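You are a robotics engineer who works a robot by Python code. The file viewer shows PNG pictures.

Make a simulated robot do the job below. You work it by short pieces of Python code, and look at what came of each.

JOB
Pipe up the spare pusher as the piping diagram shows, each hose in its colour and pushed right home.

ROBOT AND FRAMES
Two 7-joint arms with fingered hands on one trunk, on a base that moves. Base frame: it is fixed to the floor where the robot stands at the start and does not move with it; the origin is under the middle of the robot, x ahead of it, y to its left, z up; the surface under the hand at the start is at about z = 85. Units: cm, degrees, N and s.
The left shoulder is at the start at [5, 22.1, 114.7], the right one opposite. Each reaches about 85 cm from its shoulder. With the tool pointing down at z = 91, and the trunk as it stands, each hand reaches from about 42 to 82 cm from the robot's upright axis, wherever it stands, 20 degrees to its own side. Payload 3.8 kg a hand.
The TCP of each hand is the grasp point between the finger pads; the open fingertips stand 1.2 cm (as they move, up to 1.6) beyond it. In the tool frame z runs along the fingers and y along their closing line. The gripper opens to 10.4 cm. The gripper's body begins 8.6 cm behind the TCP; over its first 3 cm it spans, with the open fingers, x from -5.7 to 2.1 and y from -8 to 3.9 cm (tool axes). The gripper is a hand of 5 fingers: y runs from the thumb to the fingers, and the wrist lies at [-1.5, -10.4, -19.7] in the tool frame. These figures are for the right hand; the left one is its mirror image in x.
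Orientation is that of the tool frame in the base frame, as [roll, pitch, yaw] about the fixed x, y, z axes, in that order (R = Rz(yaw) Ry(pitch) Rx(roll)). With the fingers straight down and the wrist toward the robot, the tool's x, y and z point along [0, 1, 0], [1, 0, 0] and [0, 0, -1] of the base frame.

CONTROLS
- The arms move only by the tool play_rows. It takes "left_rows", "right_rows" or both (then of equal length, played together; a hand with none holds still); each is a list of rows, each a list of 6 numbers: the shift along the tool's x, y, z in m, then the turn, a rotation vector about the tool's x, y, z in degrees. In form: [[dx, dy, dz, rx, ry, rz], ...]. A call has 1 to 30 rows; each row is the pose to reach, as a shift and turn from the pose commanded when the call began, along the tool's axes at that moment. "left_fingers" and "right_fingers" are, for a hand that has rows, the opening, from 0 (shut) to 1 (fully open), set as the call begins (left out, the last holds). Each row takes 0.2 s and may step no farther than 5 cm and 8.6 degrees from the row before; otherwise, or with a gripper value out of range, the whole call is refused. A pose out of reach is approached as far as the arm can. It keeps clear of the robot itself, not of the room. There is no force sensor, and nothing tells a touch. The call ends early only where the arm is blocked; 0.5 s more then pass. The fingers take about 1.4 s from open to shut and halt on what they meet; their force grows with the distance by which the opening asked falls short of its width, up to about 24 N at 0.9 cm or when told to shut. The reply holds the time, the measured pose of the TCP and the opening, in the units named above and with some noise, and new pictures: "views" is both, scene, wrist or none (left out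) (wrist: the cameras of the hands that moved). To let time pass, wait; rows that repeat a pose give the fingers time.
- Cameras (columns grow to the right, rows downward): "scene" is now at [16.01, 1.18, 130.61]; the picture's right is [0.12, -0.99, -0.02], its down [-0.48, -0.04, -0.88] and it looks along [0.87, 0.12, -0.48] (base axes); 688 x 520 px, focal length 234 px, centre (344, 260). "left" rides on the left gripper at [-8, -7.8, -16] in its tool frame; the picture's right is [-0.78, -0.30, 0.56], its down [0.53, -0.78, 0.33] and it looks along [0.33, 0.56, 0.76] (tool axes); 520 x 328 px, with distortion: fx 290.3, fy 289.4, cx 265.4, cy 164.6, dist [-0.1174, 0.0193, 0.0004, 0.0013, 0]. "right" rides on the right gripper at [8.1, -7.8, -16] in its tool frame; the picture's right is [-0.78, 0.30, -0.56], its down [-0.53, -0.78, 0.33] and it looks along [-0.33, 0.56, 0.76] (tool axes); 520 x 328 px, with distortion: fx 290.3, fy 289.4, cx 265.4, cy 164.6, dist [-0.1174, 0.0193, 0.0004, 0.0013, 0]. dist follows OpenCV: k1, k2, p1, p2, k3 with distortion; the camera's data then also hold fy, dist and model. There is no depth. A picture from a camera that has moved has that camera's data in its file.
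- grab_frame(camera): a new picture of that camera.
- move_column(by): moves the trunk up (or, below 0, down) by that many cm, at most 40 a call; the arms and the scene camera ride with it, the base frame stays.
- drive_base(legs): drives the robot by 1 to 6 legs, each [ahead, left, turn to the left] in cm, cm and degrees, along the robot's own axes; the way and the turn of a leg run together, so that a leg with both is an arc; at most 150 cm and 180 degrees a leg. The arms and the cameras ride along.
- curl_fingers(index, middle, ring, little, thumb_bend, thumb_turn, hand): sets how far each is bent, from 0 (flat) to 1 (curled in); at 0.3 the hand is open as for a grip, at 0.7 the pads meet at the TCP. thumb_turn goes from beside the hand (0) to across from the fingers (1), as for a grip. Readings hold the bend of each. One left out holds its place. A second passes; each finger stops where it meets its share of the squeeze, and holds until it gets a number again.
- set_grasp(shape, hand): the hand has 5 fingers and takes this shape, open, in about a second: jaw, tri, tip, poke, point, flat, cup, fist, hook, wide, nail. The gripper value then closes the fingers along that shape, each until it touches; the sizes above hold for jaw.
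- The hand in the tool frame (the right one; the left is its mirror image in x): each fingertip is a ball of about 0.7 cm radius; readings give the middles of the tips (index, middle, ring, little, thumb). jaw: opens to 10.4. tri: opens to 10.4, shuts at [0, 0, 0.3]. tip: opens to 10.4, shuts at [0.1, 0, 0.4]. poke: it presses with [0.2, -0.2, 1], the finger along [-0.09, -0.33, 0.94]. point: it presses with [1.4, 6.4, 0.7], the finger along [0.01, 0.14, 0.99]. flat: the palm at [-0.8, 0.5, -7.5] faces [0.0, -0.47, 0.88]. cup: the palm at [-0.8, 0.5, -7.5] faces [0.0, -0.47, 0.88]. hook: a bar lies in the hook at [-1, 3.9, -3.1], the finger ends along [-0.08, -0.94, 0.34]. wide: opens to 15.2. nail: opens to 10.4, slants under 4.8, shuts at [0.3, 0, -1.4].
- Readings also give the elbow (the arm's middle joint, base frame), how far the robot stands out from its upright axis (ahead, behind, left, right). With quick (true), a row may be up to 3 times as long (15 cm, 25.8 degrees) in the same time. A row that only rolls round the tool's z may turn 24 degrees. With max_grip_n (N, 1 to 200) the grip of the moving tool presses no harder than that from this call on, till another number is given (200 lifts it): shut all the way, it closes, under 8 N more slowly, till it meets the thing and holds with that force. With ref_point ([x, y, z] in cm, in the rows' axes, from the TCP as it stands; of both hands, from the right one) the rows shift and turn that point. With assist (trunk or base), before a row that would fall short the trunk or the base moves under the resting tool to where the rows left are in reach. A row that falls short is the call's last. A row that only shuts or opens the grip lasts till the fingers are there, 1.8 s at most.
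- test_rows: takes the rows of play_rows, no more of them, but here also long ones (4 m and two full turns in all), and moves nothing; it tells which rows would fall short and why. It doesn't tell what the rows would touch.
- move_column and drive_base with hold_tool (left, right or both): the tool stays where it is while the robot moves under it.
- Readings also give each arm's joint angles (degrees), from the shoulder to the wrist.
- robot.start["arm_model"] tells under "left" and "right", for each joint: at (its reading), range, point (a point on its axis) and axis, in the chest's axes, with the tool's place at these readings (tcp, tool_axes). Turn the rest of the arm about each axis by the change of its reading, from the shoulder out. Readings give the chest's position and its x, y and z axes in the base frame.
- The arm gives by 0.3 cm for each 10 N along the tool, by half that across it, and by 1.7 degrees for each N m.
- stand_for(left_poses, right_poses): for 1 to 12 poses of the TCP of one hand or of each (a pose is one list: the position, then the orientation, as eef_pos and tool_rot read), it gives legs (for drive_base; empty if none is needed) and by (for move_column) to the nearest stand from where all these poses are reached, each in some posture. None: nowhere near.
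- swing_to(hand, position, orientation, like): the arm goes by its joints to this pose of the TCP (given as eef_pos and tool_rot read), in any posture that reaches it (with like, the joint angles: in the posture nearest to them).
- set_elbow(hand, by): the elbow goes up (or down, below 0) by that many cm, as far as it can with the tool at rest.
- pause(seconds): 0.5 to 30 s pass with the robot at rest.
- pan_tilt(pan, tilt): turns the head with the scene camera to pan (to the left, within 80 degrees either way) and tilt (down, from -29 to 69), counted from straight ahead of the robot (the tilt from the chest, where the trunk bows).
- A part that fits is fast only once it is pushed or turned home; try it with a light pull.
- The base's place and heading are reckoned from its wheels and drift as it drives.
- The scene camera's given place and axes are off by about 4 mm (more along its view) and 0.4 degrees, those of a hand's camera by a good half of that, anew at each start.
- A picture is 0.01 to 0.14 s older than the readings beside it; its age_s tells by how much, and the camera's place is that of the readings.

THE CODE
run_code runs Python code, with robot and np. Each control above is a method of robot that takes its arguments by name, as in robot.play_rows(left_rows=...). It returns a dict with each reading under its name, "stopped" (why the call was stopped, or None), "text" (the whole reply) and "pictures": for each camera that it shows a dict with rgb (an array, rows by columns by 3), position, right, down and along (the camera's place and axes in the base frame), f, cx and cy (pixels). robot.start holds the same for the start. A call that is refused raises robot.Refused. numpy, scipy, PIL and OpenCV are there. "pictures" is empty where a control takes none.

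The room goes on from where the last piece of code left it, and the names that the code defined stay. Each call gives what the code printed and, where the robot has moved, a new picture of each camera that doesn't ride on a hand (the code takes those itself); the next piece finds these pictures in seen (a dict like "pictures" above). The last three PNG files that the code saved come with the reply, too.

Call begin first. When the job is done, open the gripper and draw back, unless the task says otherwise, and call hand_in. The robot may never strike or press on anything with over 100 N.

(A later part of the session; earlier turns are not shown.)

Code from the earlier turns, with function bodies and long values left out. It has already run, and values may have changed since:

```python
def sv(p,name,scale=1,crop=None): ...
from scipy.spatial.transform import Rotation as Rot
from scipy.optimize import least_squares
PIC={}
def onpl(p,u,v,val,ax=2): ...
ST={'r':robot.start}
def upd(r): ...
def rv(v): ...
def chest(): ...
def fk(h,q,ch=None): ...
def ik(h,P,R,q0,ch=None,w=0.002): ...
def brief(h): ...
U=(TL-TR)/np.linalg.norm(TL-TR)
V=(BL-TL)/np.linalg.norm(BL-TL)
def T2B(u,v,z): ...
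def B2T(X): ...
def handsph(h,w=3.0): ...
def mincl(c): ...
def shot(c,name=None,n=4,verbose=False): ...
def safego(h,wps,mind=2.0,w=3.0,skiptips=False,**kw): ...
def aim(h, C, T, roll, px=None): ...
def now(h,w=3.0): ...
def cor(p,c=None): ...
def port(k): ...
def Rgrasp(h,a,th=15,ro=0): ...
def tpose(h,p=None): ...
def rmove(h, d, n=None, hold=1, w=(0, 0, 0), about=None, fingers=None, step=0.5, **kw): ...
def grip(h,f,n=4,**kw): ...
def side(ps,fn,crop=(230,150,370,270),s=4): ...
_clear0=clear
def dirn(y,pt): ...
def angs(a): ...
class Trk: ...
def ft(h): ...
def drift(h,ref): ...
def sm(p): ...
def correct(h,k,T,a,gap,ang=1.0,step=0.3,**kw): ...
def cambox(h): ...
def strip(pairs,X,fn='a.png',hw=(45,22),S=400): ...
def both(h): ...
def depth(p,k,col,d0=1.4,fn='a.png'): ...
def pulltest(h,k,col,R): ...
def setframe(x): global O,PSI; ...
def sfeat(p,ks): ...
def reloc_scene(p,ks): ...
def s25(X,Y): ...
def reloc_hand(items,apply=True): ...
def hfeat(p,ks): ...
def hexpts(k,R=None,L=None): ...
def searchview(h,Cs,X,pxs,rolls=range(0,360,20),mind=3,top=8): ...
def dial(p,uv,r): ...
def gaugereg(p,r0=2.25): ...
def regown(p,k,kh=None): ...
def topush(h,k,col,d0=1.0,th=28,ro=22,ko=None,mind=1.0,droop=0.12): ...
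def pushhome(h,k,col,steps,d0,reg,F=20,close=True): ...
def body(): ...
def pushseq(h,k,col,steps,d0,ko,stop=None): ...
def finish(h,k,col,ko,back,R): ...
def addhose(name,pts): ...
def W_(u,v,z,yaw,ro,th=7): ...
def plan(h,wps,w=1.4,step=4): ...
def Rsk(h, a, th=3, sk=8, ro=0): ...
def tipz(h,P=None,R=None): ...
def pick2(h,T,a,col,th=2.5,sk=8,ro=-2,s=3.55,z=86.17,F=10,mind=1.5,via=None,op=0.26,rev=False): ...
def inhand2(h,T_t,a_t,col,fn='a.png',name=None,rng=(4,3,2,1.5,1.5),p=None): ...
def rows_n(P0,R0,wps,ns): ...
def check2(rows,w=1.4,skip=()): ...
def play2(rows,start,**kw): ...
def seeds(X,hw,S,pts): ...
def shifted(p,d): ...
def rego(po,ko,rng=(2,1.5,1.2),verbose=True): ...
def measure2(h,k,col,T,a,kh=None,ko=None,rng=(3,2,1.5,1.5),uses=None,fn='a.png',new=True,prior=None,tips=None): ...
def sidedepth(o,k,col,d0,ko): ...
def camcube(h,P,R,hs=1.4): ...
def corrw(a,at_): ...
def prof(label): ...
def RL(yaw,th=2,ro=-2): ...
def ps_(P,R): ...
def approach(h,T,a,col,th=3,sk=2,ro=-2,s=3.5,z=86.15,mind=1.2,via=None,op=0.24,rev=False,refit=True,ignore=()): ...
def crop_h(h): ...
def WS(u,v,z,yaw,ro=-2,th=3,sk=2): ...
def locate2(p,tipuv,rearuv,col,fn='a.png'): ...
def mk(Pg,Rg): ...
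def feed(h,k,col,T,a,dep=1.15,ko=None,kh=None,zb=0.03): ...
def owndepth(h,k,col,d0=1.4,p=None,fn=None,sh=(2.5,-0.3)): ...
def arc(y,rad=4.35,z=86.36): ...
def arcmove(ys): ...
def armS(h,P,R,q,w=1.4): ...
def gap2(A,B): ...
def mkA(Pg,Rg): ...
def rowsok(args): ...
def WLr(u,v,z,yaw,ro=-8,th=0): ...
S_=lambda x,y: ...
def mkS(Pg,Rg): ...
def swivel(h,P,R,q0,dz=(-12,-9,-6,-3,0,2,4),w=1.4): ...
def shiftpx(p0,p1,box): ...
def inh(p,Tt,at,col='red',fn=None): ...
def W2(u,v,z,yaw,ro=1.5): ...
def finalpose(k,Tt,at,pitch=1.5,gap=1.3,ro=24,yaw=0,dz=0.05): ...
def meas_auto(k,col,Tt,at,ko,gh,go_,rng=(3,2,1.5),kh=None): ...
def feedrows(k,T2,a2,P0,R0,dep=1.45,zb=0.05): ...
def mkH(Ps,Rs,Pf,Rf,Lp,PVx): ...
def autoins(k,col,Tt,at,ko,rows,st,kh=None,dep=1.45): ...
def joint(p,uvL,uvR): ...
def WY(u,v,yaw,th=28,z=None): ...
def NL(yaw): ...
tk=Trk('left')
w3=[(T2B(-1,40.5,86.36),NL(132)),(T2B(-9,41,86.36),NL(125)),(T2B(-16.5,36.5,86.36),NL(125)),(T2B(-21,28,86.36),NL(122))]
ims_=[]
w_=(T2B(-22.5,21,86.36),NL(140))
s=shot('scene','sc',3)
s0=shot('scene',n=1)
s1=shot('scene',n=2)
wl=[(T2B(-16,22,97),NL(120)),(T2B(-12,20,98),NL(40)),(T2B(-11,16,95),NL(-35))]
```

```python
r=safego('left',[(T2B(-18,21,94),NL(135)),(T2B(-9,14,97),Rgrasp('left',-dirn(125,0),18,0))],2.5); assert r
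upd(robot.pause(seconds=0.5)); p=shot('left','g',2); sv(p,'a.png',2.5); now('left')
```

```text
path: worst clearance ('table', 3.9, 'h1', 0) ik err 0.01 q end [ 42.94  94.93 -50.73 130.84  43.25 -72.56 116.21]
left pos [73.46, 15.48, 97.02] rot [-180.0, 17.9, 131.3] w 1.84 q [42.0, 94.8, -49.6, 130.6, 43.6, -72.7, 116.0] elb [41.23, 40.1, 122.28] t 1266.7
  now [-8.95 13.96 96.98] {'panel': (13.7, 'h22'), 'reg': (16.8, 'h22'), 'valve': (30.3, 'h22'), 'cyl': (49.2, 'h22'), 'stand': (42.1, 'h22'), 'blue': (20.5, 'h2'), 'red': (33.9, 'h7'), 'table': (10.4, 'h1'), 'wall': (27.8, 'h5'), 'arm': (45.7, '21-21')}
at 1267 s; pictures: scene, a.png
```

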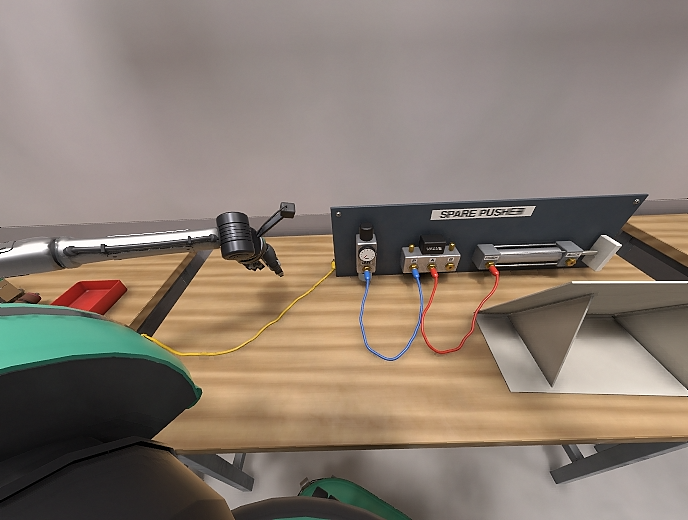

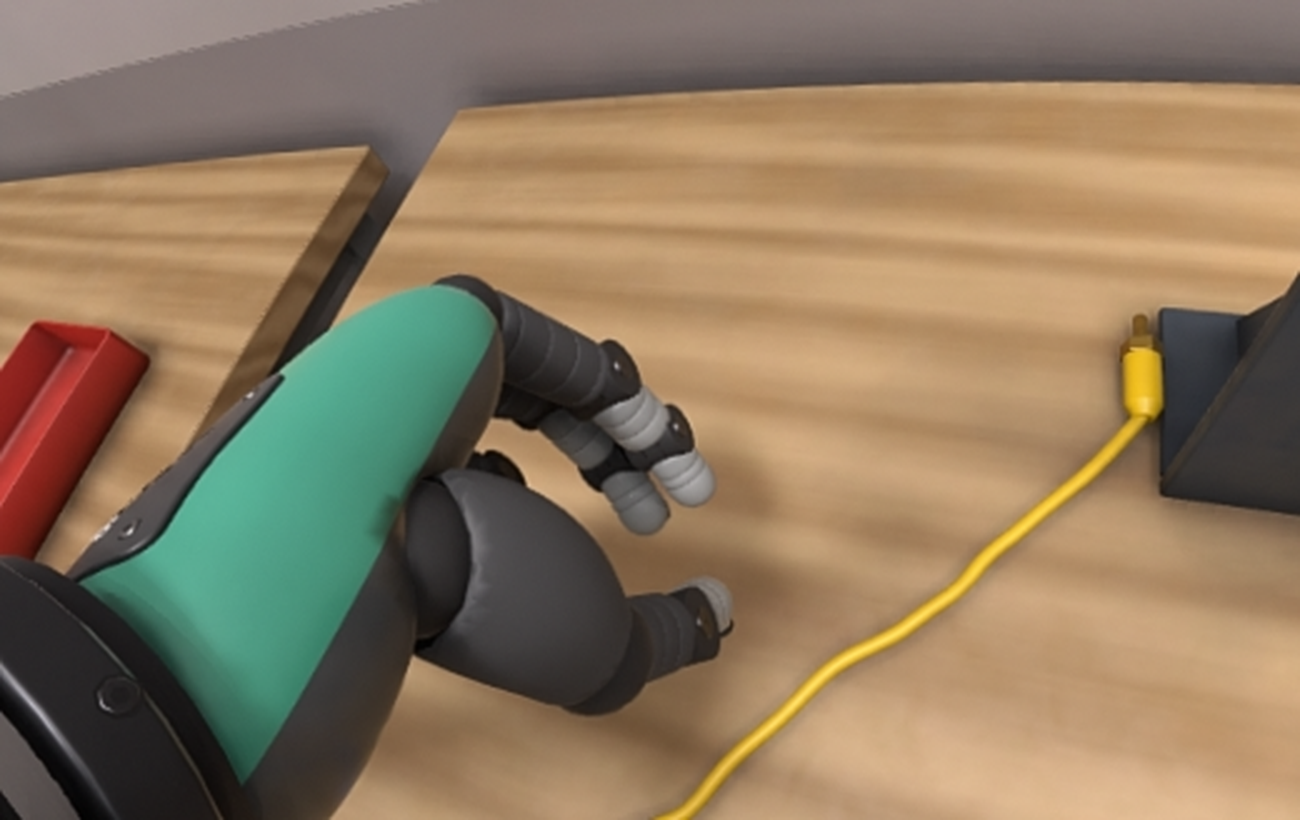

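```python
pc=cor(PIC['g']); H=[onpl(pc,x/2.5,y/2.5,85.5) for x,y in [(1143,420),(1070,490),(1000,548),(950,595),(890,637),(840,663),(785,715),(730,765),(685,812)]]
print([B2T(x).round(1).tolist() for x in H], B2T(onpl(pc,1140/2.5,317/2.5,85.9)))
for i in(4,5,6):
    d_=H[i+1]-H[i-1]; yaw=angs(d_/np.linalg.norm(d_))[0]; Pg=H[i].copy(); Pg[2]=86.35
    for y in(yaw,yaw-180):
        print(i,round(y),{k:v for k,v in _clear0('left',Pg,NL(y),1.8,None,True).items() if v[0]<5})
```

```text
[[2.9, 0.7, 85.5], [-0.6, 3.3, 85.5], [-3.4, 5.6, 85.5], [-5.6, 7.2, 85.5], [-7.7, 9.2, 85.5], [-9.0, 10.8, 85.5], [-11.4, 12.4, 85.5], [-13.7, 14.0, 85.5], [-15.8, 15.2, 85.5]] [ 7.75  0.85 85.9 ]
4 134 {'panel': (4.8, 'h22'), 'reg': (2.2, 'h22'), 'table': (1.8, 'h7')}
4 -46 {'table': (1.8, 'h7')}
5 139 {'reg': (3.8, 'h22'), 'table': (1.8, 'h7')}
5 -41 {'table': (1.8, 'h7')}
6 146 {'table': (1.8, 'h7')}
6 -34 {'table': (1.8, 'h7')}
at 1267 s; pictures: none, as the robot has not moved
```

```python
r=upd(robot.move_column(by=9)); now('left'); now('right')
r=upd(robot.drive_base(legs=[[0,0,25]])); print(r['robot x, y, heading'],B2T(np.r_[r['robot x, y, heading'][:2],0]),r['chest position']); now('left'); now('right')
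upd(robot.pan_tilt(pan=0,tilt=40))
r=safego('left',[(T2B(-14,20,100),NL(139)),(T2B(-10,13,95),NL(139))],2.5); assert r
upd(robot.pause(seconds=0.5)); p=shot('left','g',2); sv(p,'a.png',2.5); now('left')
```

```text
now [ -8.8   14.05 106.13] {'panel': (15.1, 'h0'), 'reg': (19.5, 'h2'), 'valve': (33.6, 'h2'), 'cyl': (53.4, 'h22'), 'stand': (44.2, 'h22'), 'blue': (24.5, 'h2'), 'red': (38.4, 'h7'), 'table': (19.5, 'h1'), 'wall': (27.7, 'h5'), 'arm': (45.8, '21-21')}
  now [-42.39 -37.18 132.65] {'panel': (46.9, 'h2'), 'reg': (51.4, 'h2'), 'valve': (49.0, 'h2'), 'cyl': (51.1, 'h0'), 'stand': (22.9, 'h0'), 'blue': (50.4, 'h2'), 'red': (49.2, 'h2'), 'table': (45.7, 'h1'), 'wall': (54.5, 'h22'), 'arm': (45.8, '21-21')}
[18.73, -6.66, 5.0] [-65.7   -2.25   0.  ] [16.63, -6.91, 130.35]
  now [-21.37  36.55 106.13] {'panel': (36.1, 'h22'), 'reg': (40.9, 'h22'), 'valve': (54.8, 'h22'), 'cyl': (73.5, 'h22'), 'stand': (61.8, 'h22'), 'blue': (43.3, 'h7'), 'red': (51.7, 'h7'), 'table': (19.5, 'h1'), 'wall': (41.5, 'h3'), 'arm': (45.7, '21-21')}
  now [-29.7  -24.04 132.77] {'panel': (35.9, 'h0'), 'reg': (38.6, 'h2'), 'valve': (39.8, 'h0'), 'cyl': (44.8, 'h0'), 'stand': (21.8, 'h1'), 'blue': (42.9, 'h0'), 'red': (45.2, 'h1'), 'table': (45.9, 'h1'), 'wall': (43.1, 'h22'), 'arm': (45.7, '21-21')}
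path: worst clearance ('panel', 6.8, 'h22', 10) ik err 0.02 q end [ 52.    27.35 -62.05  86.05  19.31 -96.91  96.18]
left pos [72.77, 14.49, 94.88] rot [-178.7, 2.2, 145.1] w 1.84 q [50.3, 26.4, -59.3, 85.7, 17.4, -96.9, 94.4] elb [39.07, 27.56, 113.33] t 1275.3
  now [-9.71 13.04 94.88] {'panel': (6.6, 'h22'), 'reg': (9.3, 'h22'), 'valve': (23.4, 'h22'), 'cyl': (42.8, 'h22'), 'stand': (38.5, 'h21'), 'blue': (18.1, 'h7'), 'red': (31.7, 'h8'), 'table': (8.5, 'h1'), 'wall': (28.3, 'h5'), 'arm': (29.8, '21-2')}
at 1276 s; pictures: scene, a.png
```

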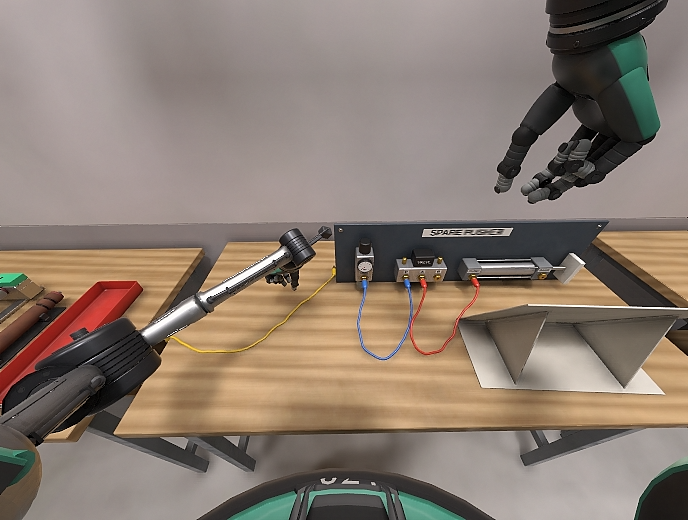

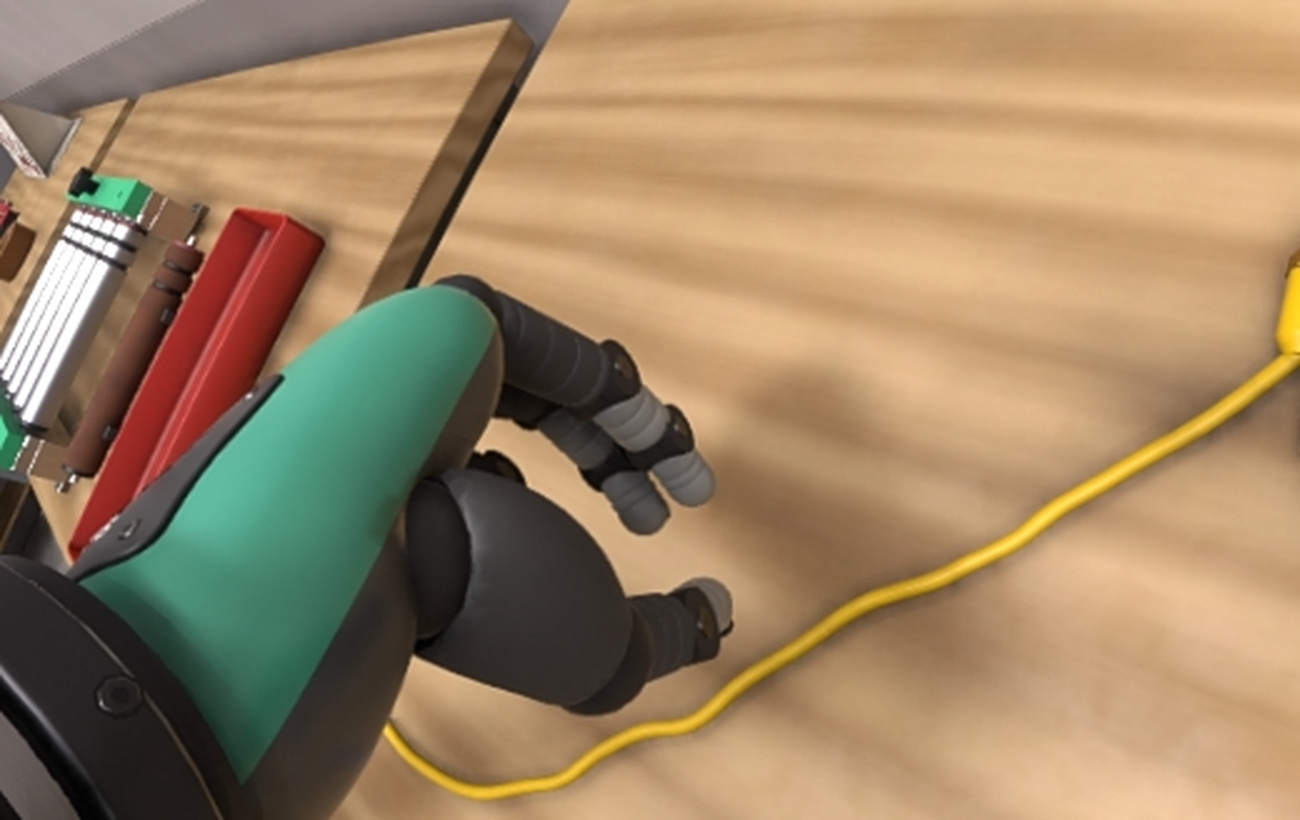

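```python
pc=cor(PIC['g']); H=[onpl(pc,x/2.5,y/2.5,85.5) for x,y in [(860,605),(800,647),(735,688)]]
d_=H[2]-H[0]; yaw=angs(d_/np.linalg.norm(d_))[0]; Pg=H[1].copy(); Pg[2]=86.35; Rg=NL(yaw); print(B2T(Pg),yaw)
r=safego('left',[(Pg+[0,0,2.0],Rg)],1.2,skiptips=True,step=2,w=1.8); assert r
tk=Trk('left')
for dz in(0.6,0): tk.to(Pg+[0,0,dz],Rg)
grip('left',0.0,6,max_grip_n=3); print(tipz('left'))
ss=[]
for w_ in [(T2B(-16,15,86.35),NL(145)),(T2B(-22,16.5,86.35),NL(145))]:
    tk.to(*w_,step=0.5,astep=2); ss.append(shot('scene',n=2))
side(ss,'b.png',(130,240,400,440),3); sv(shot('left',n=1),'a.png',2)
```

```text
[-11.55  12.51  86.35] 146.09580526801017
path: worst clearance ('table', 3.8, 'h7', 2) ik err 0.0 q end [ 45.57  22.47 -61.69  79.09  12.87 -94.95 103.65]
left pos [70.82, 13.75, 88.39] rot [-179.1, 1.9, 152.0] w 1.84 q [45.9, 22.8, -62.4, 79.6, 13.3, -95.2, 104.0] elb [38.23, 25.99, 111.25] t 1277.1
to [-11.55  12.51  86.95] meas-target [-0.14  0.1   0.14] [-0.19  0.05  0.12] [ 0.12 -0.03  0.31] w 1.84
to [-11.55  12.51  86.35] meas-target [ 0.04 -0.02 -0.01] [-0.09 -0.05 -0.08] [ 0.18  0.15 -0.23] w 1.84
grip 0.0 [0.69, 0.7, 0.99, 1.0, 0.7, 1.0] [[-0.8, 0.49, 0.48], [0.96, 0.57, 0.37], [-0.03, -0.76, 0.42]]
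[85.99 86.04 86.04]
to [-16.    15.    86.35] meas-target [ 0.05 -0.    0.01] [ 0.1   0.03 -0.01] [ 0.2  -0.08  0.39] w 0.0
to [-22.    16.5   86.35] meas-target [-0.07  0.01  0.01] [-0.05 -0.01  0.03] [ 0.13 -0.05 -0.19] w 0.0
at 1286 s; pictures: scene, b.png, a.png
```

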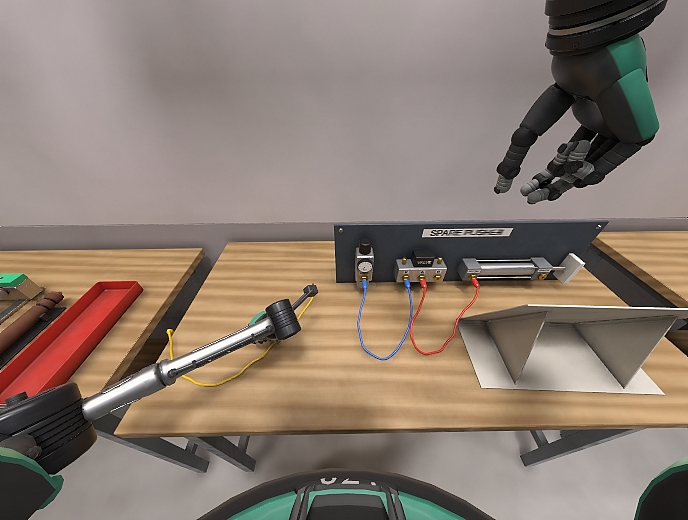

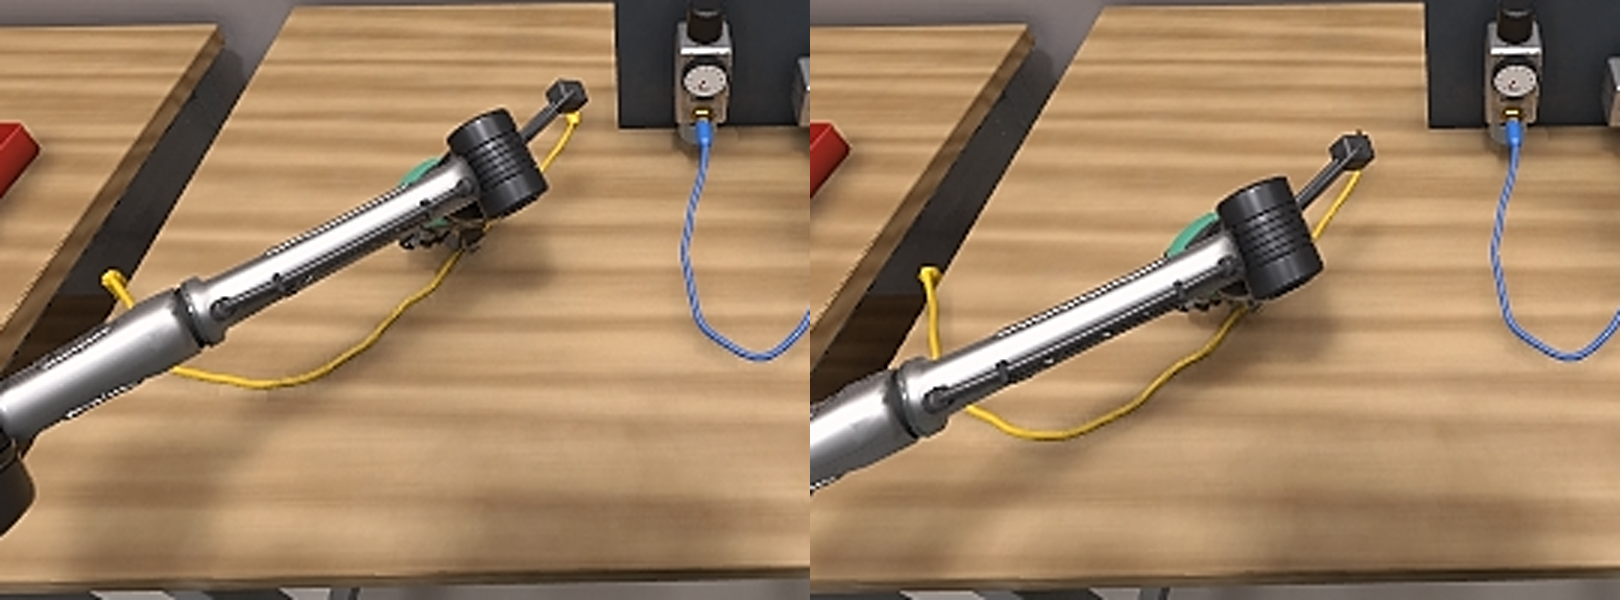

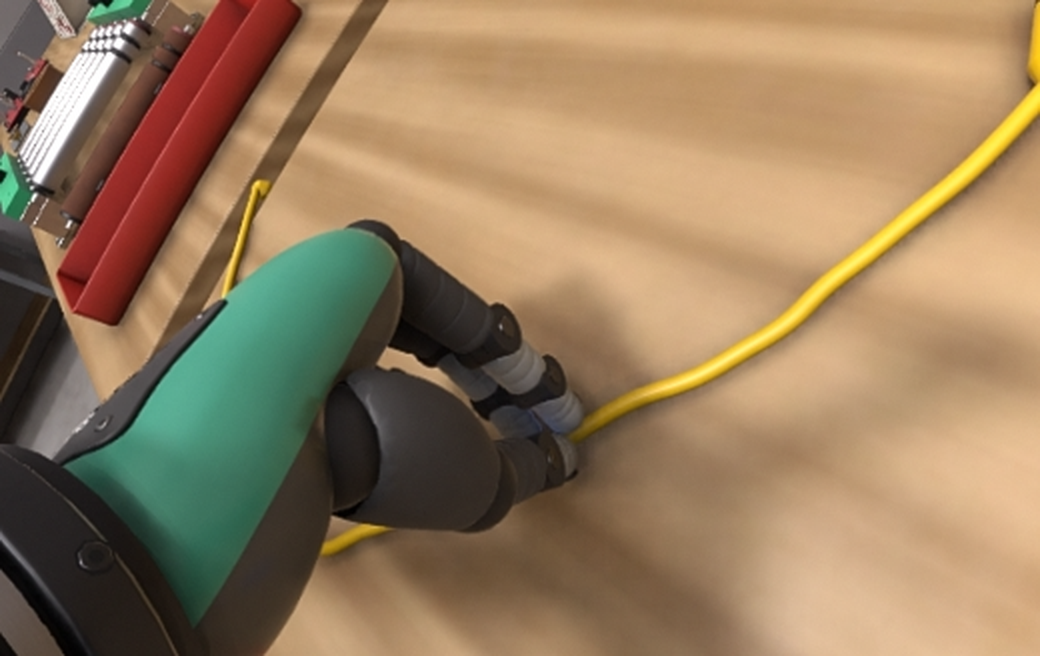

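```python
tk.to(T2B(-24,15,86.35),NL(145),step=0.5)
grip('left',0.17,5); rmove('left',[0,0,3],step=0.8)
upd(robot.set_grasp(shape='tip',hand='left')); grip('left',0.24,4)
wl=[(T2B(-20,18,97),NL(125)),(T2B(-14,18,98),NL(50)),(T2B(-10,9,94),NL(-10))]
plan('left',wl,step=12)
r=safego('left',wl,2.5); assert r
upd(robot.pause(seconds=0.5)); p=shot('left','g',2); sv(p,'a.png',2.5); now('left')
s=shot('scene','sc',3); sv(s,'b.png',4,(130,240,430,440))
```

```text
to [-24.    15.    86.35] meas-target [ 0.06  0.12 -0.04] [-0.05  0.07  0.03] [-0.05 -0.09  0.08] w 0.0
grip 1.8 [0.63, 0.64, 0.95, 0.96, 0.63, 1.0] [[-0.88, 1.58, 0.41], [0.89, 1.63, 0.4], [0.02, -1.71, 0.33]]
rmove left asked [0. 0. 3.] got [0.17 0.1  3.1 ] rot [ 0.05 -0.05 -0.08] at [-23.82  15.13  89.38] w 1.8
grip 2.31 [0.59, 0.93, 0.95, 0.96, 0.61, 1.0] [[-0.05, 2.01, 0.39], [0.91, -0.46, -4.78], [-0.02, -1.97, 0.35]]
[-22.  17.  93.] [  37.   45.  -61.  116.   17. -100.  102.] [-49.  38. 113.] 0.0 {}
[-20.  18.  97.] [ 40.  51. -58. 119.  23. -94.  91.] [-49.  41. 116.] 0.0 {}
[-19.  18.  97.] [ 41.  56. -57. 118.  27. -82.  78.] [-50.  42. 117.] 0.0 {}
[-18.  18.  97.] [ 42.  59. -57. 116.  34. -70.  63.] [-50.  43. 118.] 0.0 {}
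[-16.  18.  98.] [ 44.  61. -57. 112.  44. -59.  44.] [-51.  44. 119.] 0.0 {}
[-15.  18.  98.] [ 46.  60. -57. 106.  58. -53.  20.] [-50.  44. 120.] 0.0 {}
[-14.  18.  98.] [ 48.  57. -56.  98.  74. -54.  -6.] [-49.  43. 119.] 0.0 {}
[-13.  16.  97.] [ 50.  50. -56.  88.  83. -58. -28.] [-46.  40. 118.] 0.0 {}
[-12.  13.  96.] [ 53.  42. -56.  77.  89. -65. -47.] [-44.  37. 117.] 0.0 {}
[-11.  11.  95.] [ 57.  32. -57.  63.  92. -73. -65.] [-41.  33. 117.] 0.0 {}
[-10.   9.  94.] [ 63.  21. -59.  45.  94. -82. -84.] [-38.  27. 118.] 0.0 {}
path: worst clearance ('table', 4.9, 'h1', 0) ik err 0.03 q end [ 63.59  20.76 -60.19  44.64  94.96 -81.29 -84.15]
left pos [72.89, 10.5, 93.9] rot [-179.1, 1.9, -4.3] w 2.33 q [63.9, 20.9, -60.9, 44.6, 95.7, -81.3, -84.5] elb [43.67, 25.6, 118.41] t 1300.3
  now [-10.01   9.07  93.88] {'panel': (6.9, 'h13'), 'reg': (10.9, 'h13'), 'valve': (23.9, 'h6'), 'cyl': (45.0, 'h6'), 'stand': (41.1, 'h5'), 'blue': (13.4, 'h4'), 'red': (28.7, 'h3'), 'table': (7.5, 'h1'), 'wall': (23.2, 'h21'), 'arm': (43.7, '24-7')}
at 1301 s; pictures: scene, a.png, b.png
```

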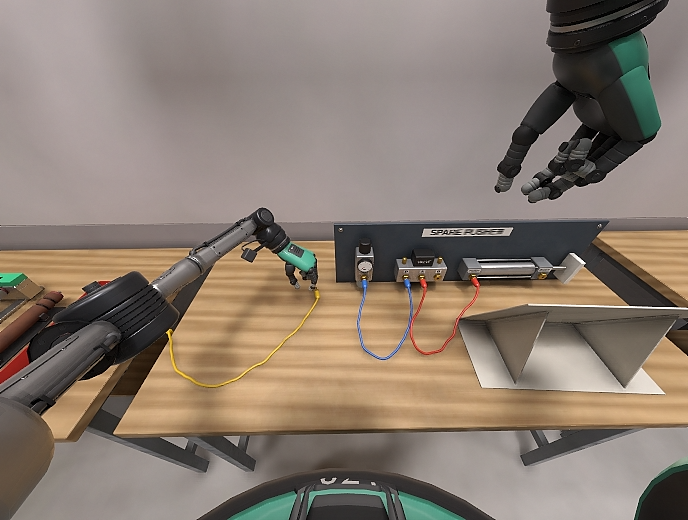

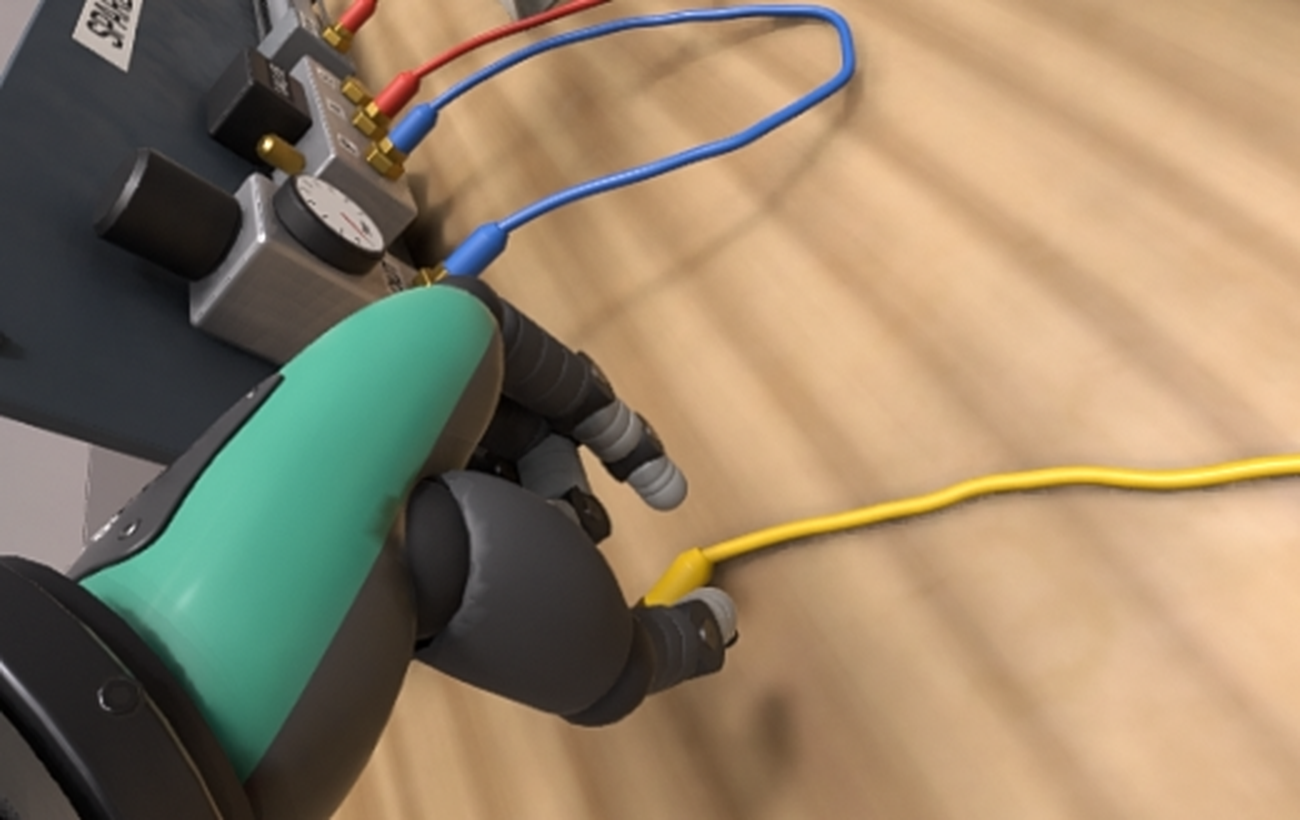

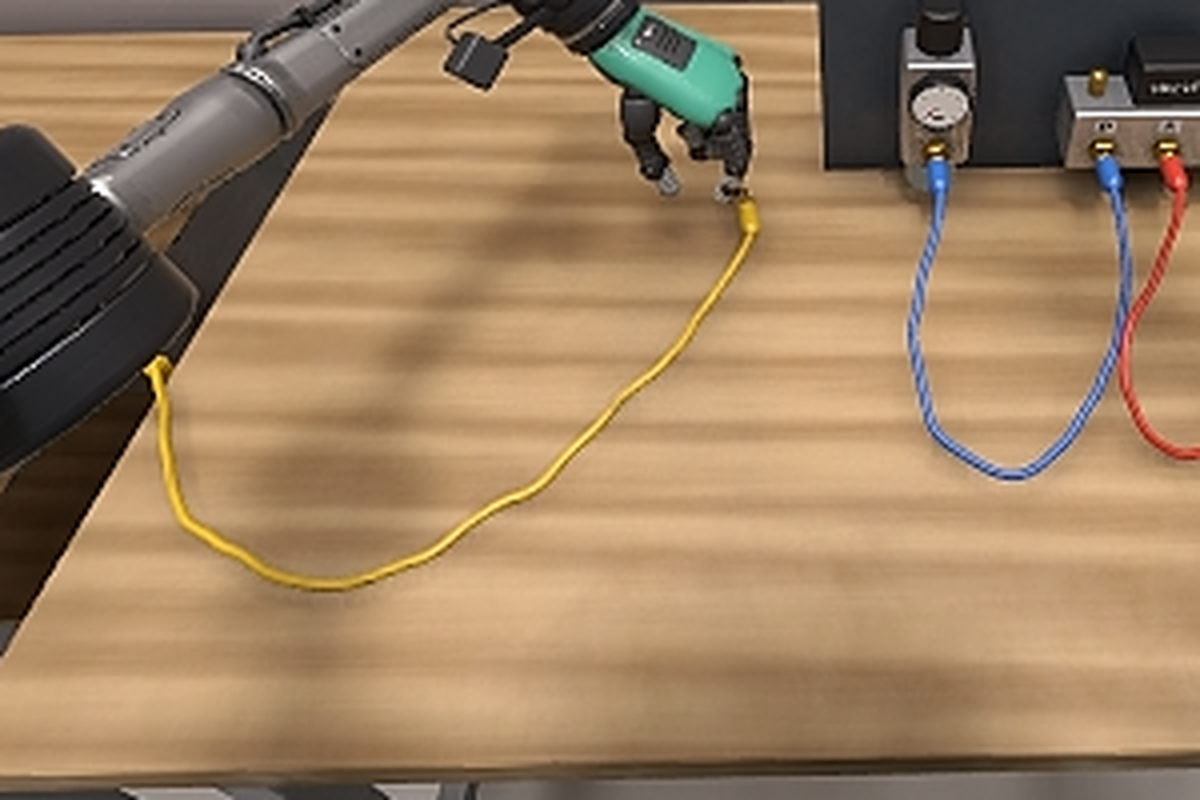

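```python
Rg=Rgrasp('left',-dirn(5,0),-12,1.5)
r=safego('left',[(T2B(-5,11,94),Rg)],2.5); assert r
upd(robot.pause(seconds=0.5)); p=shot('left','g',2); sv(p,'a.png',2.5); now('left')
```

```text
path: worst clearance ('panel', 6.6, 'h13', 0) ik err 0.01 q end [ 59.55  28.77 -59.14  57.38  88.99 -62.01 -74.3 ]
left pos [77.77, 12.84, 93.83] rot [-178.5, -11.8, 10.9] w 2.33 q [60.7, 28.9, -61.4, 56.8, 90.9, -61.1, -74.5] elb [41.55, 29.15, 117.7] t 1302.0
  now [-4.93 10.82 93.85] {'panel': (7.0, 'h6'), 'reg': (12.1, 'h5'), 'valve': (25.2, 'h5'), 'cyl': (46.4, 'h5'), 'stand': (43.7, 'h5'), 'blue': (14.8, 'h5'), 'red': (33.3, 'h5'), 'table': (7.3, 'h0'), 'wall': (23.5, 'h13'), 'arm': (44.4, '22-2')}
at 1302 s; pictures: scene, a.png
```

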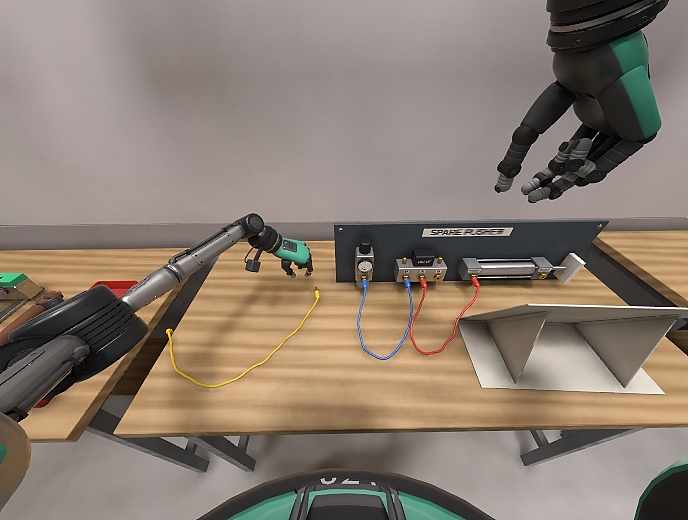

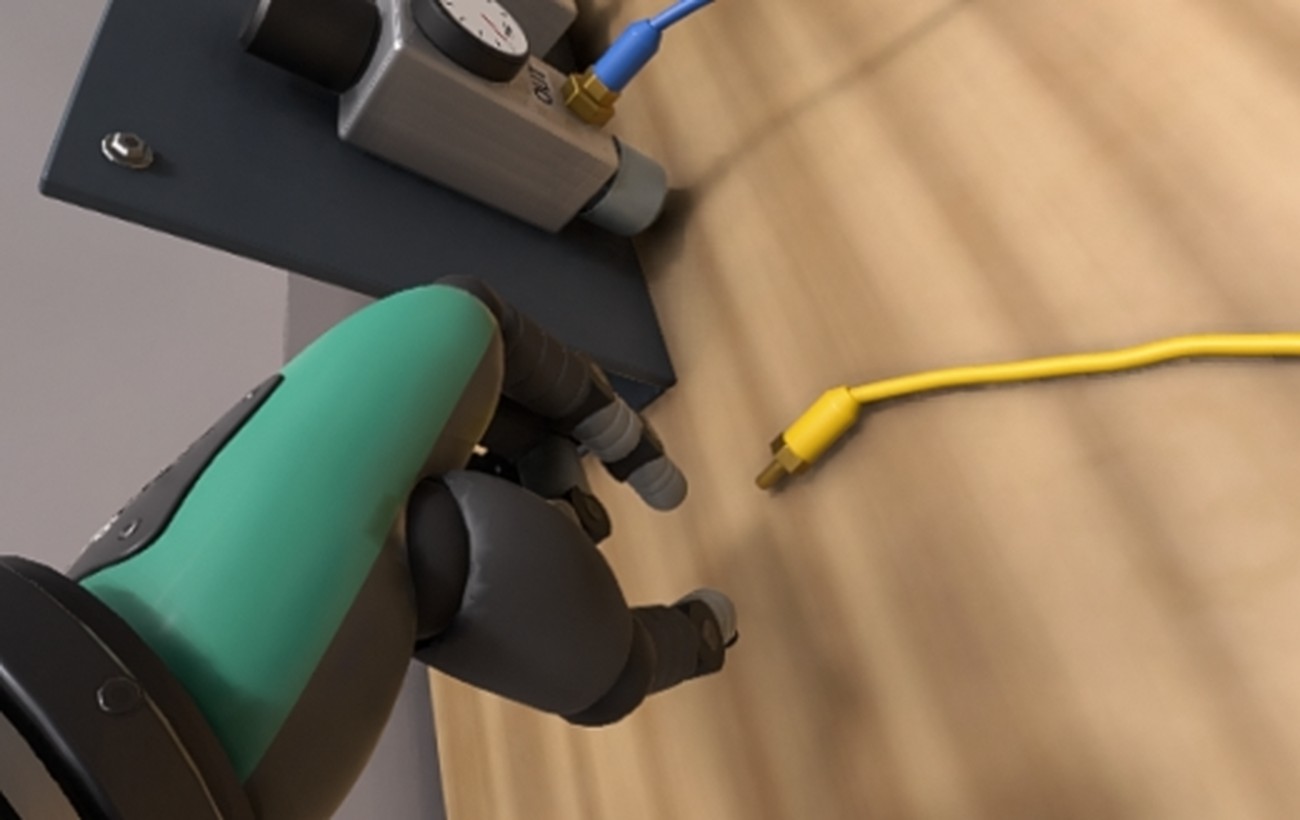

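```python
T,a=locate2(PIC['g'],(761/2.5,485/2.5),(853/2.5,394/2.5),'yellow',fn='b.png')
TY,aY=T,a
_chest=chest; c0,C0=chest()
def hyp(bv=None,dz=0,bu=0,turn=0):
    global chest
    if bv is None: chest=_chest; return
    b=np.r_[ST['r']['robot x, y, heading'][:2],0]; Rt=rv([0,0,turn]); c0,C0=_chest()
    cc=b+Rt@(c0-b)+(bv-B2T(b)[1])*V+[0,0,dz]+bu*U
    chest=lambda:(cc,Rt@C0)
def best(h,P,R,q0,w=1.4,dzs=(-6,0,4)):
    q0,e,ea=ik(h,P,R,q0,w=0.01); z0=fk(h,q0)[2][3][2]; o=[]
    if e+ea>0.3: return 'unreach %.1f'%(e+ea)
    for d in dzs:
        def f(q):
            p,Rr,pts=fk(h,q); return np.r_[p-P,np.degrees(Rot.from_matrix(Rr@R.T).as_rotvec())*0.3,(pts[3][2]-z0-d)*0.3,(q-q0)*0.001]
        q=least_squares(f,q0).x; c=_clear0(h,P,R,w,q); o.append((round(fk(h,q)[2][3][2]),c['stand']))
    return q0.round(0).tolist(),o
Tt=np.array([3.34,0.15,0.43]); at=np.array([1,0.05,0.03]); at/=np.linalg.norm(at)
PfB,RfB=finalpose('BACK',Tt,at)
Rp=Rgrasp('right',U,26,22); Pp=port('BACK')+(0.95-5.0)*U-Rp@np.array([0,-0.05,0.35])
for bv,dz in((-14,0),(-14,7),(-22,0),(-22,7),(-30,7)):
    hyp(bv,dz); print('---',bv,dz)
    print(' ins',best('right',PfB,RfB,[90,55,-105,60,-100,76,-50]))
    print(' push',best('right',Pp,Rp,[95,60,-115,70,-118,62,-12]))
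    for u,v,y in((-34,-8,-60),(-34,-8,-90),(-34,-18,-50),(-34,-18,-80),(-20,2,-60)):
        print(' pick',u,v,y,best('right',*W2(u,v,86.2,y),[85,10,-120,80,-125,85,30]))
hyp()
```

```text
seed [-3.08  7.06 85.92] (np.float64(12.445209916504359), np.float64(0.0)) 4.964267250340408
plug tip [-2.94  6.98 85.91] yaw,pitch [12.87  0.06] n [52] sd [0.04 0.04 0.06 0.67 0.54]
--- -14 0
 ins ([80.0, 50.0, -103.0, 45.0, -94.0, 65.0, -93.0], [(119, (2.3, 'fa4')), (125, (5.3, 'fa4')), (129, (6.5, 'h11'))])
 push ([88.0, 63.0, -117.0, 70.0, -108.0, 44.0, -56.0], [(122, (0.7, 'fa5')), (128, (2.8, 'fa6')), (132, (3.9, 'fa6'))])
 pick -34 -8 -60 ([65.0, -8.0, -100.0, 59.0, -89.0, 101.0, 40.0], [(111, (6.5, 'fa0')), (117, (4.1, 'fa0')), (121, (6.5, 'fa0'))])
 pick -34 -8 -90 ([63.0, -1.0, -95.0, 63.0, -82.0, 92.0, 62.0], [(110, (5.2, 'fa0')), (116, (2.1, 'fa0')), (120, (3.9, 'fa0'))])
 pick -34 -18 -50 ([71.0, 9.0, -107.0, 82.0, -89.0, 98.0, 34.0], [(113, (2.3, 'fa0')), (119, (2.7, 'fa0')), (123, (5.3, 'fa1'))])
 pick -34 -18 -80 ([69.0, 15.0, -102.0, 80.0, -81.0, 92.0, 54.0], [(112, (2.4, 'fa3')), (118, (1.5, 'fa3')), (122, (3.4, 'fa3'))])
 pick -20 2 -60 unreach 18.2
--- -14 7
 ins ([70.0, 40.0, -99.0, 28.0, -91.0, 58.0, -100.0], [(122, (4.1, 'fa4')), (128, (6.5, 'h11')), (131, (6.5, 'h11'))])
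 push ([77.0, 56.0, -117.0, 60.0, -106.0, 36.0, -55.0], [(125, (2.1, 'fa5')), (131, (3.8, 'fa6')), (135, (4.2, 'h13'))])
 pick -34 -8 -60 ([57.0, -15.0, -102.0, 42.0, -96.0, 96.0, 30.0], [(115, (15.7, 'fa0')), (121, (10.1, 'fa0')), (125, (12.8, 'fa0'))])
 pick -34 -8 -90 ([56.0, -7.0, -96.0, 47.0, -88.0, 89.0, 53.0], [(114, (13.5, 'fa0')), (120, (7.3, 'fa0')), (124, (9.4, 'fa0'))])
 pick -34 -18 -50 ([63.0, 5.0, -109.0, 69.0, -95.0, 94.0, 29.0], [(117, (6.1, 'fa1')), (123, (6.2, 'fa1')), (127, (8.9, 'fa1'))])
 pick -34 -18 -80 ([61.0, 10.0, -102.0, 67.0, -87.0, 89.0, 47.0], [(116, (4.9, 'fa3')), (122, (4.2, 'fa3')), (126, (6.1, 'fa3'))])
 pick -20 2 -60 unreach 21.8
--- -22 0
 ins ([83.0, 51.0, -106.0, 62.0, -98.0, 67.0, -77.0], [(121, (2.7, 'fa4')), (127, (5.8, 'fa4')), (131, (6.5, 'h11'))])
 push ([91.0, 60.0, -119.0, 82.0, -116.0, 50.0, -40.0], [(123, (1.0, 'fa5')), (129, (3.1, 'fa6')), (133, (4.2, 'h13'))])
 pick -34 -8 -60 unreach 3.6
 pick -34 -8 -90 ([60.0, -21.0, -91.0, 38.0, -87.0, 95.0, 57.0], [(112, (11.0, 'fa0')), (117, (5.3, 'fa0')), (121, (6.7, 'fa0'))])
 pick -34 -18 -50 ([67.0, -6.0, -103.0, 65.0, -91.0, 102.0, 34.0], [(112, (3.7, 'fa0')), (118, (2.3, 'fa0')), (122, (4.5, 'fa1'))])
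 pick -34 -18 -80 ([65.0, 0.0, -98.0, 66.0, -83.0, 95.0, 55.0], [(111, (3.1, 'fa3')), (117, (1.0, 'fa3')), (121, (2.4, 'fa3'))])
 pick -20 2 -60 unreach 27.9
--- -22 7
 ins ([75.0, 45.0, -105.0, 51.0, -97.0, 59.0, -79.0], [(124, (4.4, 'fa4')), (130, (6.5, 'h11')), (134, (6.5, 'h11'))])
 push ([82.0, 54.0, -121.0, 72.0, -118.0, 41.0, -36.0], [(127, (2.5, 'fa6')), (132, (4.2, 'fa6')), (136, (4.2, 'h13'))])
 pick -34 -8 -60 unreach 7.3
 pick -34 -8 -90 unreach 3.8
 pick -34 -18 -50 ([58.0, -11.0, -105.0, 50.0, -97.0, 97.0, 26.0], [(115, (8.9, 'fa1')), (121, (6.7, 'fa1')), (125, (8.9, 'fa1'))])
 pick -34 -18 -80 ([57.0, -6.0, -98.0, 50.0, -90.0, 91.0, 46.0], [(115, (6.9, 'fa3')), (121, (4.2, 'fa3')), (125, (5.8, 'fa3'))])
 pick -20 2 -60 unreach 31.0
--- -30 7
 ins ([77.0, 42.0, -108.0, 61.0, -102.0, 62.0, -65.0], [(124, (4.9, 'fa4')), (130, (6.5, 'h11')), (134, (6.5, 'h11'))])
 push ([83.0, 48.0, -121.0, 79.0, -124.0, 48.0, -23.0], [(126, (2.7, 'fa5')), (132, (4.2, 'h13')), (136, (4.2, 'h13'))])
 pick -34 -8 -60 unreach 17.9
 pick -34 -8 -90 unreach 13.5
 pick -34 -18 -50 unreach 5.2
 pick -34 -18 -80 unreach 2.9
 pick -20 2 -60 unreach 41.0
at 1302 s; pictures: b.png
```

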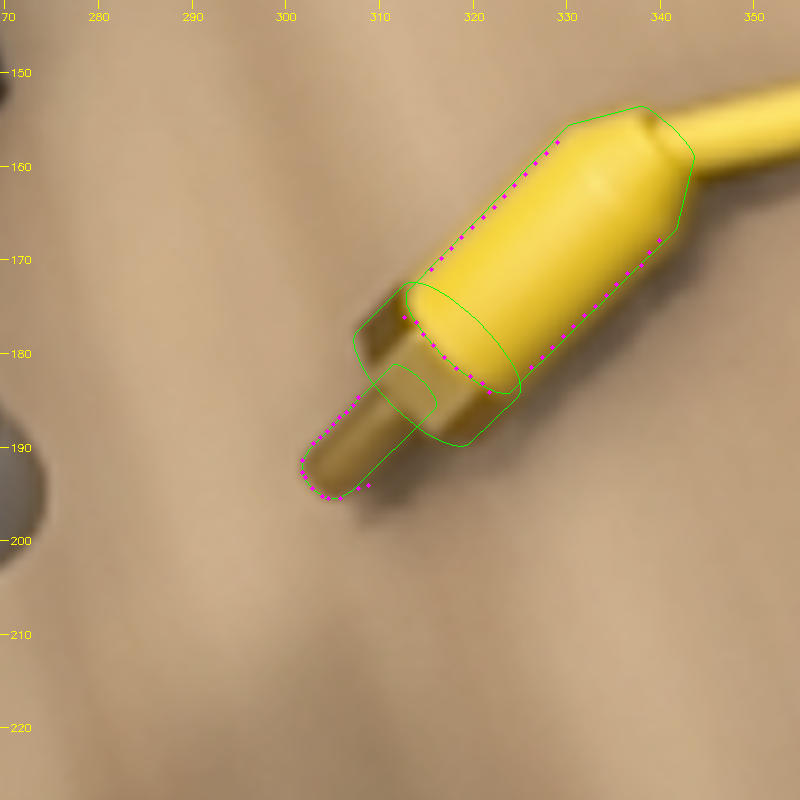

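```python
addhose('red',[(-6,-43,92.5),(-10,-43,92.2),(-13,-41,91),(-16,-37.5,89.5),(-19.5,-34.5,88.3),(-24,-32.5,87),(-27,-28,86.3),(-27,-24.5,86.3),(-24,-22,87.3),(-19,-22.3,89),(-14.5,-25.5,91),(-10.5,-27,92.3),(-6,-27,92.5)])
def sphs(h,P,R,q,w=1.4):
    s_=handsph(h,w); _,_,pts=fk(h,q); t=np.linspace(0,1,9)[:-1,None]
    return np.r_[P+s_[:,:3]@R.T,pts[3]+(pts[5]-pts[3])*t],np.r_[s_[:,3],7.5,5.5,[4.0]*6]
def gap(A,B): return float((np.linalg.norm(A[0][:,None]-B[0][None],axis=2)-A[1][:,None]-B[1][None]).min())
for bv,dz in((-20,3),):
    hyp(bv,dz)
    qa=ik('right',PfB,RfB,[80,50,-105,55,-98,65,-78],w=0.01)[0]; qb=ik('right',Pp,Rp,[88,58,-119,78,-116,47,-38],w=0.01)[0]
    SA,SP=sphs('right',PfB,RfB,qa),sphs('right',Pp,Rp,qb); res=[]
    for Cc in [(u,v,z) for u in(-9,-13) for v in(-30,-35,-39) for z in(103,107)]:
        for px in((400,130),(420,90)):
            for roll in(200,230,245,260,275,290):
                P,R=aim('left',T2B(*Cc),port('BACK')-1.5*U,roll,px); m=mincl(_clear0('left',P,R,2))
                if m[1]<2: continue
                q,e,ea=ik('left',P,R,[50,0,-60,60,80,-50,150],w=0.003)
                if e+ea>0.3: continue
                m=mincl(_clear0('left',P,R,2,q)); S=sphs('left',P,R,q)
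                res.append((Cc,px,roll,B2T(P).round(0).tolist(),q.round(0).tolist(),m,round(gap(S,SA),1),round(gap(S,SP),1)))
    for x in res:
        if x[5][1]>2.5: print(x)
hyp()
```

```text
((-9, -30, 107), (400, 130), 200, [-13.0, -49.0, 108.0], [58.0, -15.0, -48.0, 36.0, 96.0, -60.0, 163.0], ('panel', 5.4, 'h22'), 8.7, 7.3)
((-9, -30, 107), (420, 90), 200, [-13.0, -49.0, 111.0], [56.0, -14.0, -44.0, 40.0, 100.0, -60.0, 160.0], ('valve', 5.2, 'h22'), 7.9, 7.0)
((-9, -30, 107), (420, 90), 230, [-17.0, -48.0, 107.0], [49.0, -7.0, -50.0, 53.0, 95.0, -59.0, 137.0], ('stand', 2.6, 'h16'), 11.0, 8.2)
((-9, -35, 107), (400, 130), 230, [-16.0, -53.0, 105.0], [59.0, -22.0, -55.0, 28.0, 93.0, -54.0, 142.0], ('stand', 3.2, 'h16'), 7.2, 5.2)
((-9, -35, 107), (420, 90), 230, [-16.0, -53.0, 107.0], [57.0, -21.0, -48.0, 32.0, 95.0, -58.0, 138.0], ('stand', 2.9, 'h16'), 6.0, 3.7)
((-13, -30, 103), (400, 130), 200, [-15.0, -49.0, 106.0], [47.0, -10.0, -49.0, 51.0, 94.0, -49.0, 166.0], ('stand', 3.6, 'h16'), 9.5, 7.3)
((-13, -30, 103), (420, 90), 200, [-14.0, -49.0, 109.0], [44.0, -10.0, -45.0, 54.0, 99.0, -50.0, 160.0], ('stand', 4.6, 'h15'), 8.8, 6.8)
((-13, -30, 107), (400, 130), 200, [-13.0, -49.0, 109.0], [73.0, -4.0, -91.0, 51.0, 144.0, -35.0, 171.0], ('stand', 6.3, 'h15'), 7.8, 6.5)
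((-13, -30, 107), (420, 90), 200, [-13.0, -49.0, 111.0], [64.0, -2.0, -76.0, 54.0, 132.0, -36.0, 171.0], ('stand', 7.3, 'h14'), 7.3, 6.6)
((-13, -35, 103), (400, 130), 200, [-13.0, -54.0, 106.0], [62.0, -22.0, -68.0, 25.0, 124.0, -43.0, 158.0], ('stand', 5.0, 'h16'), 5.1, 3.7)
((-13, -35, 103), (420, 90), 200, [-13.0, -54.0, 108.0], [53.0, -22.0, -44.0, 32.0, 103.0, -46.0, 158.0], ('stand', 5.7, 'h15'), 4.2, 3.4)
((-13, -35, 107), (420, 90), 200, [-11.0, -54.0, 110.0], [69.0, -20.0, -76.0, 27.0, 138.0, -39.0, 171.0], ('valve', 8.0, 'h22'), 2.9, 3.0)
((-13, -35, 107), (420, 90), 230, [-16.0, -54.0, 108.0], [51.0, -16.0, -53.0, 48.0, 89.0, -46.0, 162.0], ('stand', 2.7, 'h16'), 4.7, 1.8)
at 1302 s; pictures: none, as the robot has not moved
```

```python
T,a=TY,aY
Rg=Rgrasp('left',-a,-12,1.5); Xc=T-3.2*a; Xc[2]=85.92; Pg=Xc-Rg@np.array([0,0,0.36])
print(B2T(Pg),{k:v for k,v in _clear0('left',Pg,Rg,2.4,None,True).items() if v[0]<5})
w4=[WY(-11,4.5,-30,-12),WY(-20,1.5,-42,-12),WY(-29,-1.5,-62,-12),WY(-35,-8,-80,-12),WY(-34.5,-17,-78,-12)]
plan('left',[(Pg,Rg)]+w4,step=10)
r=safego('left',[(Pg+[0,0,2.5],Rg)],mind=1.4,skiptips=True,w=2.4,step=1.5); assert r
tk=Trk('left')
for dz in(1.0,0.4,0): tk.to(Pg+[0,0,dz],Rg)
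print(tipz('left')); a0=shot('left',n=1)
grip('left',0,7,max_grip_n=7); a1=shot('left',n=1); print(tipz('left'))
tk.to(*w4[0],step=0.5,astep=3); a2=shot('left',n=1)
side([a0,a1,a2],'a.png',(200,120,380,300),3)
```

```text
[-6.13  6.24 86.27] {'panel': (3.5, 'h13'), 'table': (1.7, 'h7')}
[-6.  6. 86.] [ 55.  23. -65.  54.  84. -48. -65.] [-40.  28. 115.] 0.0 {'panel': (3.5, 'h13'), 'table': (-0.3, 'h0')}
[-8.  6. 86.] [ 55.  21. -63.  51.  90. -56. -83.] [-40.  28. 115.] 0.0 {'panel': (4.3, 'h13'), 'table': (-0.2, 'h0')}
[-9.  5. 86.] [ 56.  19. -63.  46.  94. -65. -98.] [-39.  26. 115.] 0.0 {'table': (-0.2, 'h0')}
[-11.   4.  86.] [  58.   15.  -63.   41.   95.  -74. -111.] [-38.  24. 116.] 0.0 {'table': (-0.1, 'h0')}
[-20.   1.  86.] [  51.   26.  -67.   69.   93.  -74. -104.] [-41.  30. 113.] 0.0 {'blue': (4.3, 'h13'), 'table': (-0.1, 'h0')}
[-24.  -0.  86.] [  50.   27.  -70.   77.   92.  -76. -106.] [-42.  30. 113.] 0.0 {'blue': (4.0, 'h11'), 'table': (-0.1, 'h0')}
[-29.  -2.  86.] [  49.   27.  -72.   83.   91.  -79. -108.] [-42.  30. 112.] 0.0 {'table': (-0.1, 'h0')}
[-32.  -5.  86.] [  50.   22.  -75.   84.   90.  -81. -110.] [-42.  28. 112.] 0.0 {'blue': (4.3, 'h7'), 'table': (-0.1, 'h0')}
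[-35.  -8.  86.] [  50.   17.  -79.   83.   89.  -84. -113.] [-41.  25. 112.] 0.0 {'blue': (4.7, 'h7'), 'table': (-0.1, 'h0')}
[-34. -17.  86.] [  52.   -0.  -79.   66.   88.  -82. -111.] [-40.  16. 112.] 0.0 {'blue': (4.3, 'h7'), 'table': (-0.1, 'h0')}
path: worst clearance ('panel', 3.5, 'h13', 2) ik err 0.01 q end [ 56.3   25.42 -65.31  59.18  82.86 -50.03 -61.04]
left pos [77.04, 8.01, 89.02] rot [-178.4, -11.9, 18.8] w 2.33 q [56.0, 25.5, -64.7, 59.6, 82.2, -50.4, -60.6] elb [41.01, 27.65, 115.6] t 1303.9
to [-6.13  6.24 87.27] meas-target [-0.02  0.12 -0.06] [-0.11  0.09 -0.12] [ 0.05 -0.33  0.11] w 2.33
to [-6.13  6.24 86.67] meas-target [-0.17  0.08  0.11] [-0.07  0.01 -0.  ] [ 0.07 -0.37  0.12] w 2.33
to [-6.13  6.24 86.27] meas-target [-0.07  0.14  0.08] [-0.06 -0.01  0.11] [0.   0.19 0.1 ] w 2.33
[85.91 91.11 86.08]
grip 0.96 [0.66, 1.0, 1.0, 1.0, 0.65, 1.0] [[-0.12, 1.13, 0.33], [0.82, -0.35, -5.78], [-0.01, -1.37, 0.33]]
[85.97 92.18 86.06]
to [-11.     4.5   86.45] meas-target [0.04 0.14 0.03] [0.05 0.08 0.15] [-0.13 -0.06  0.11] w 0.95
at 1312 s; pictures: scene, a.png
```

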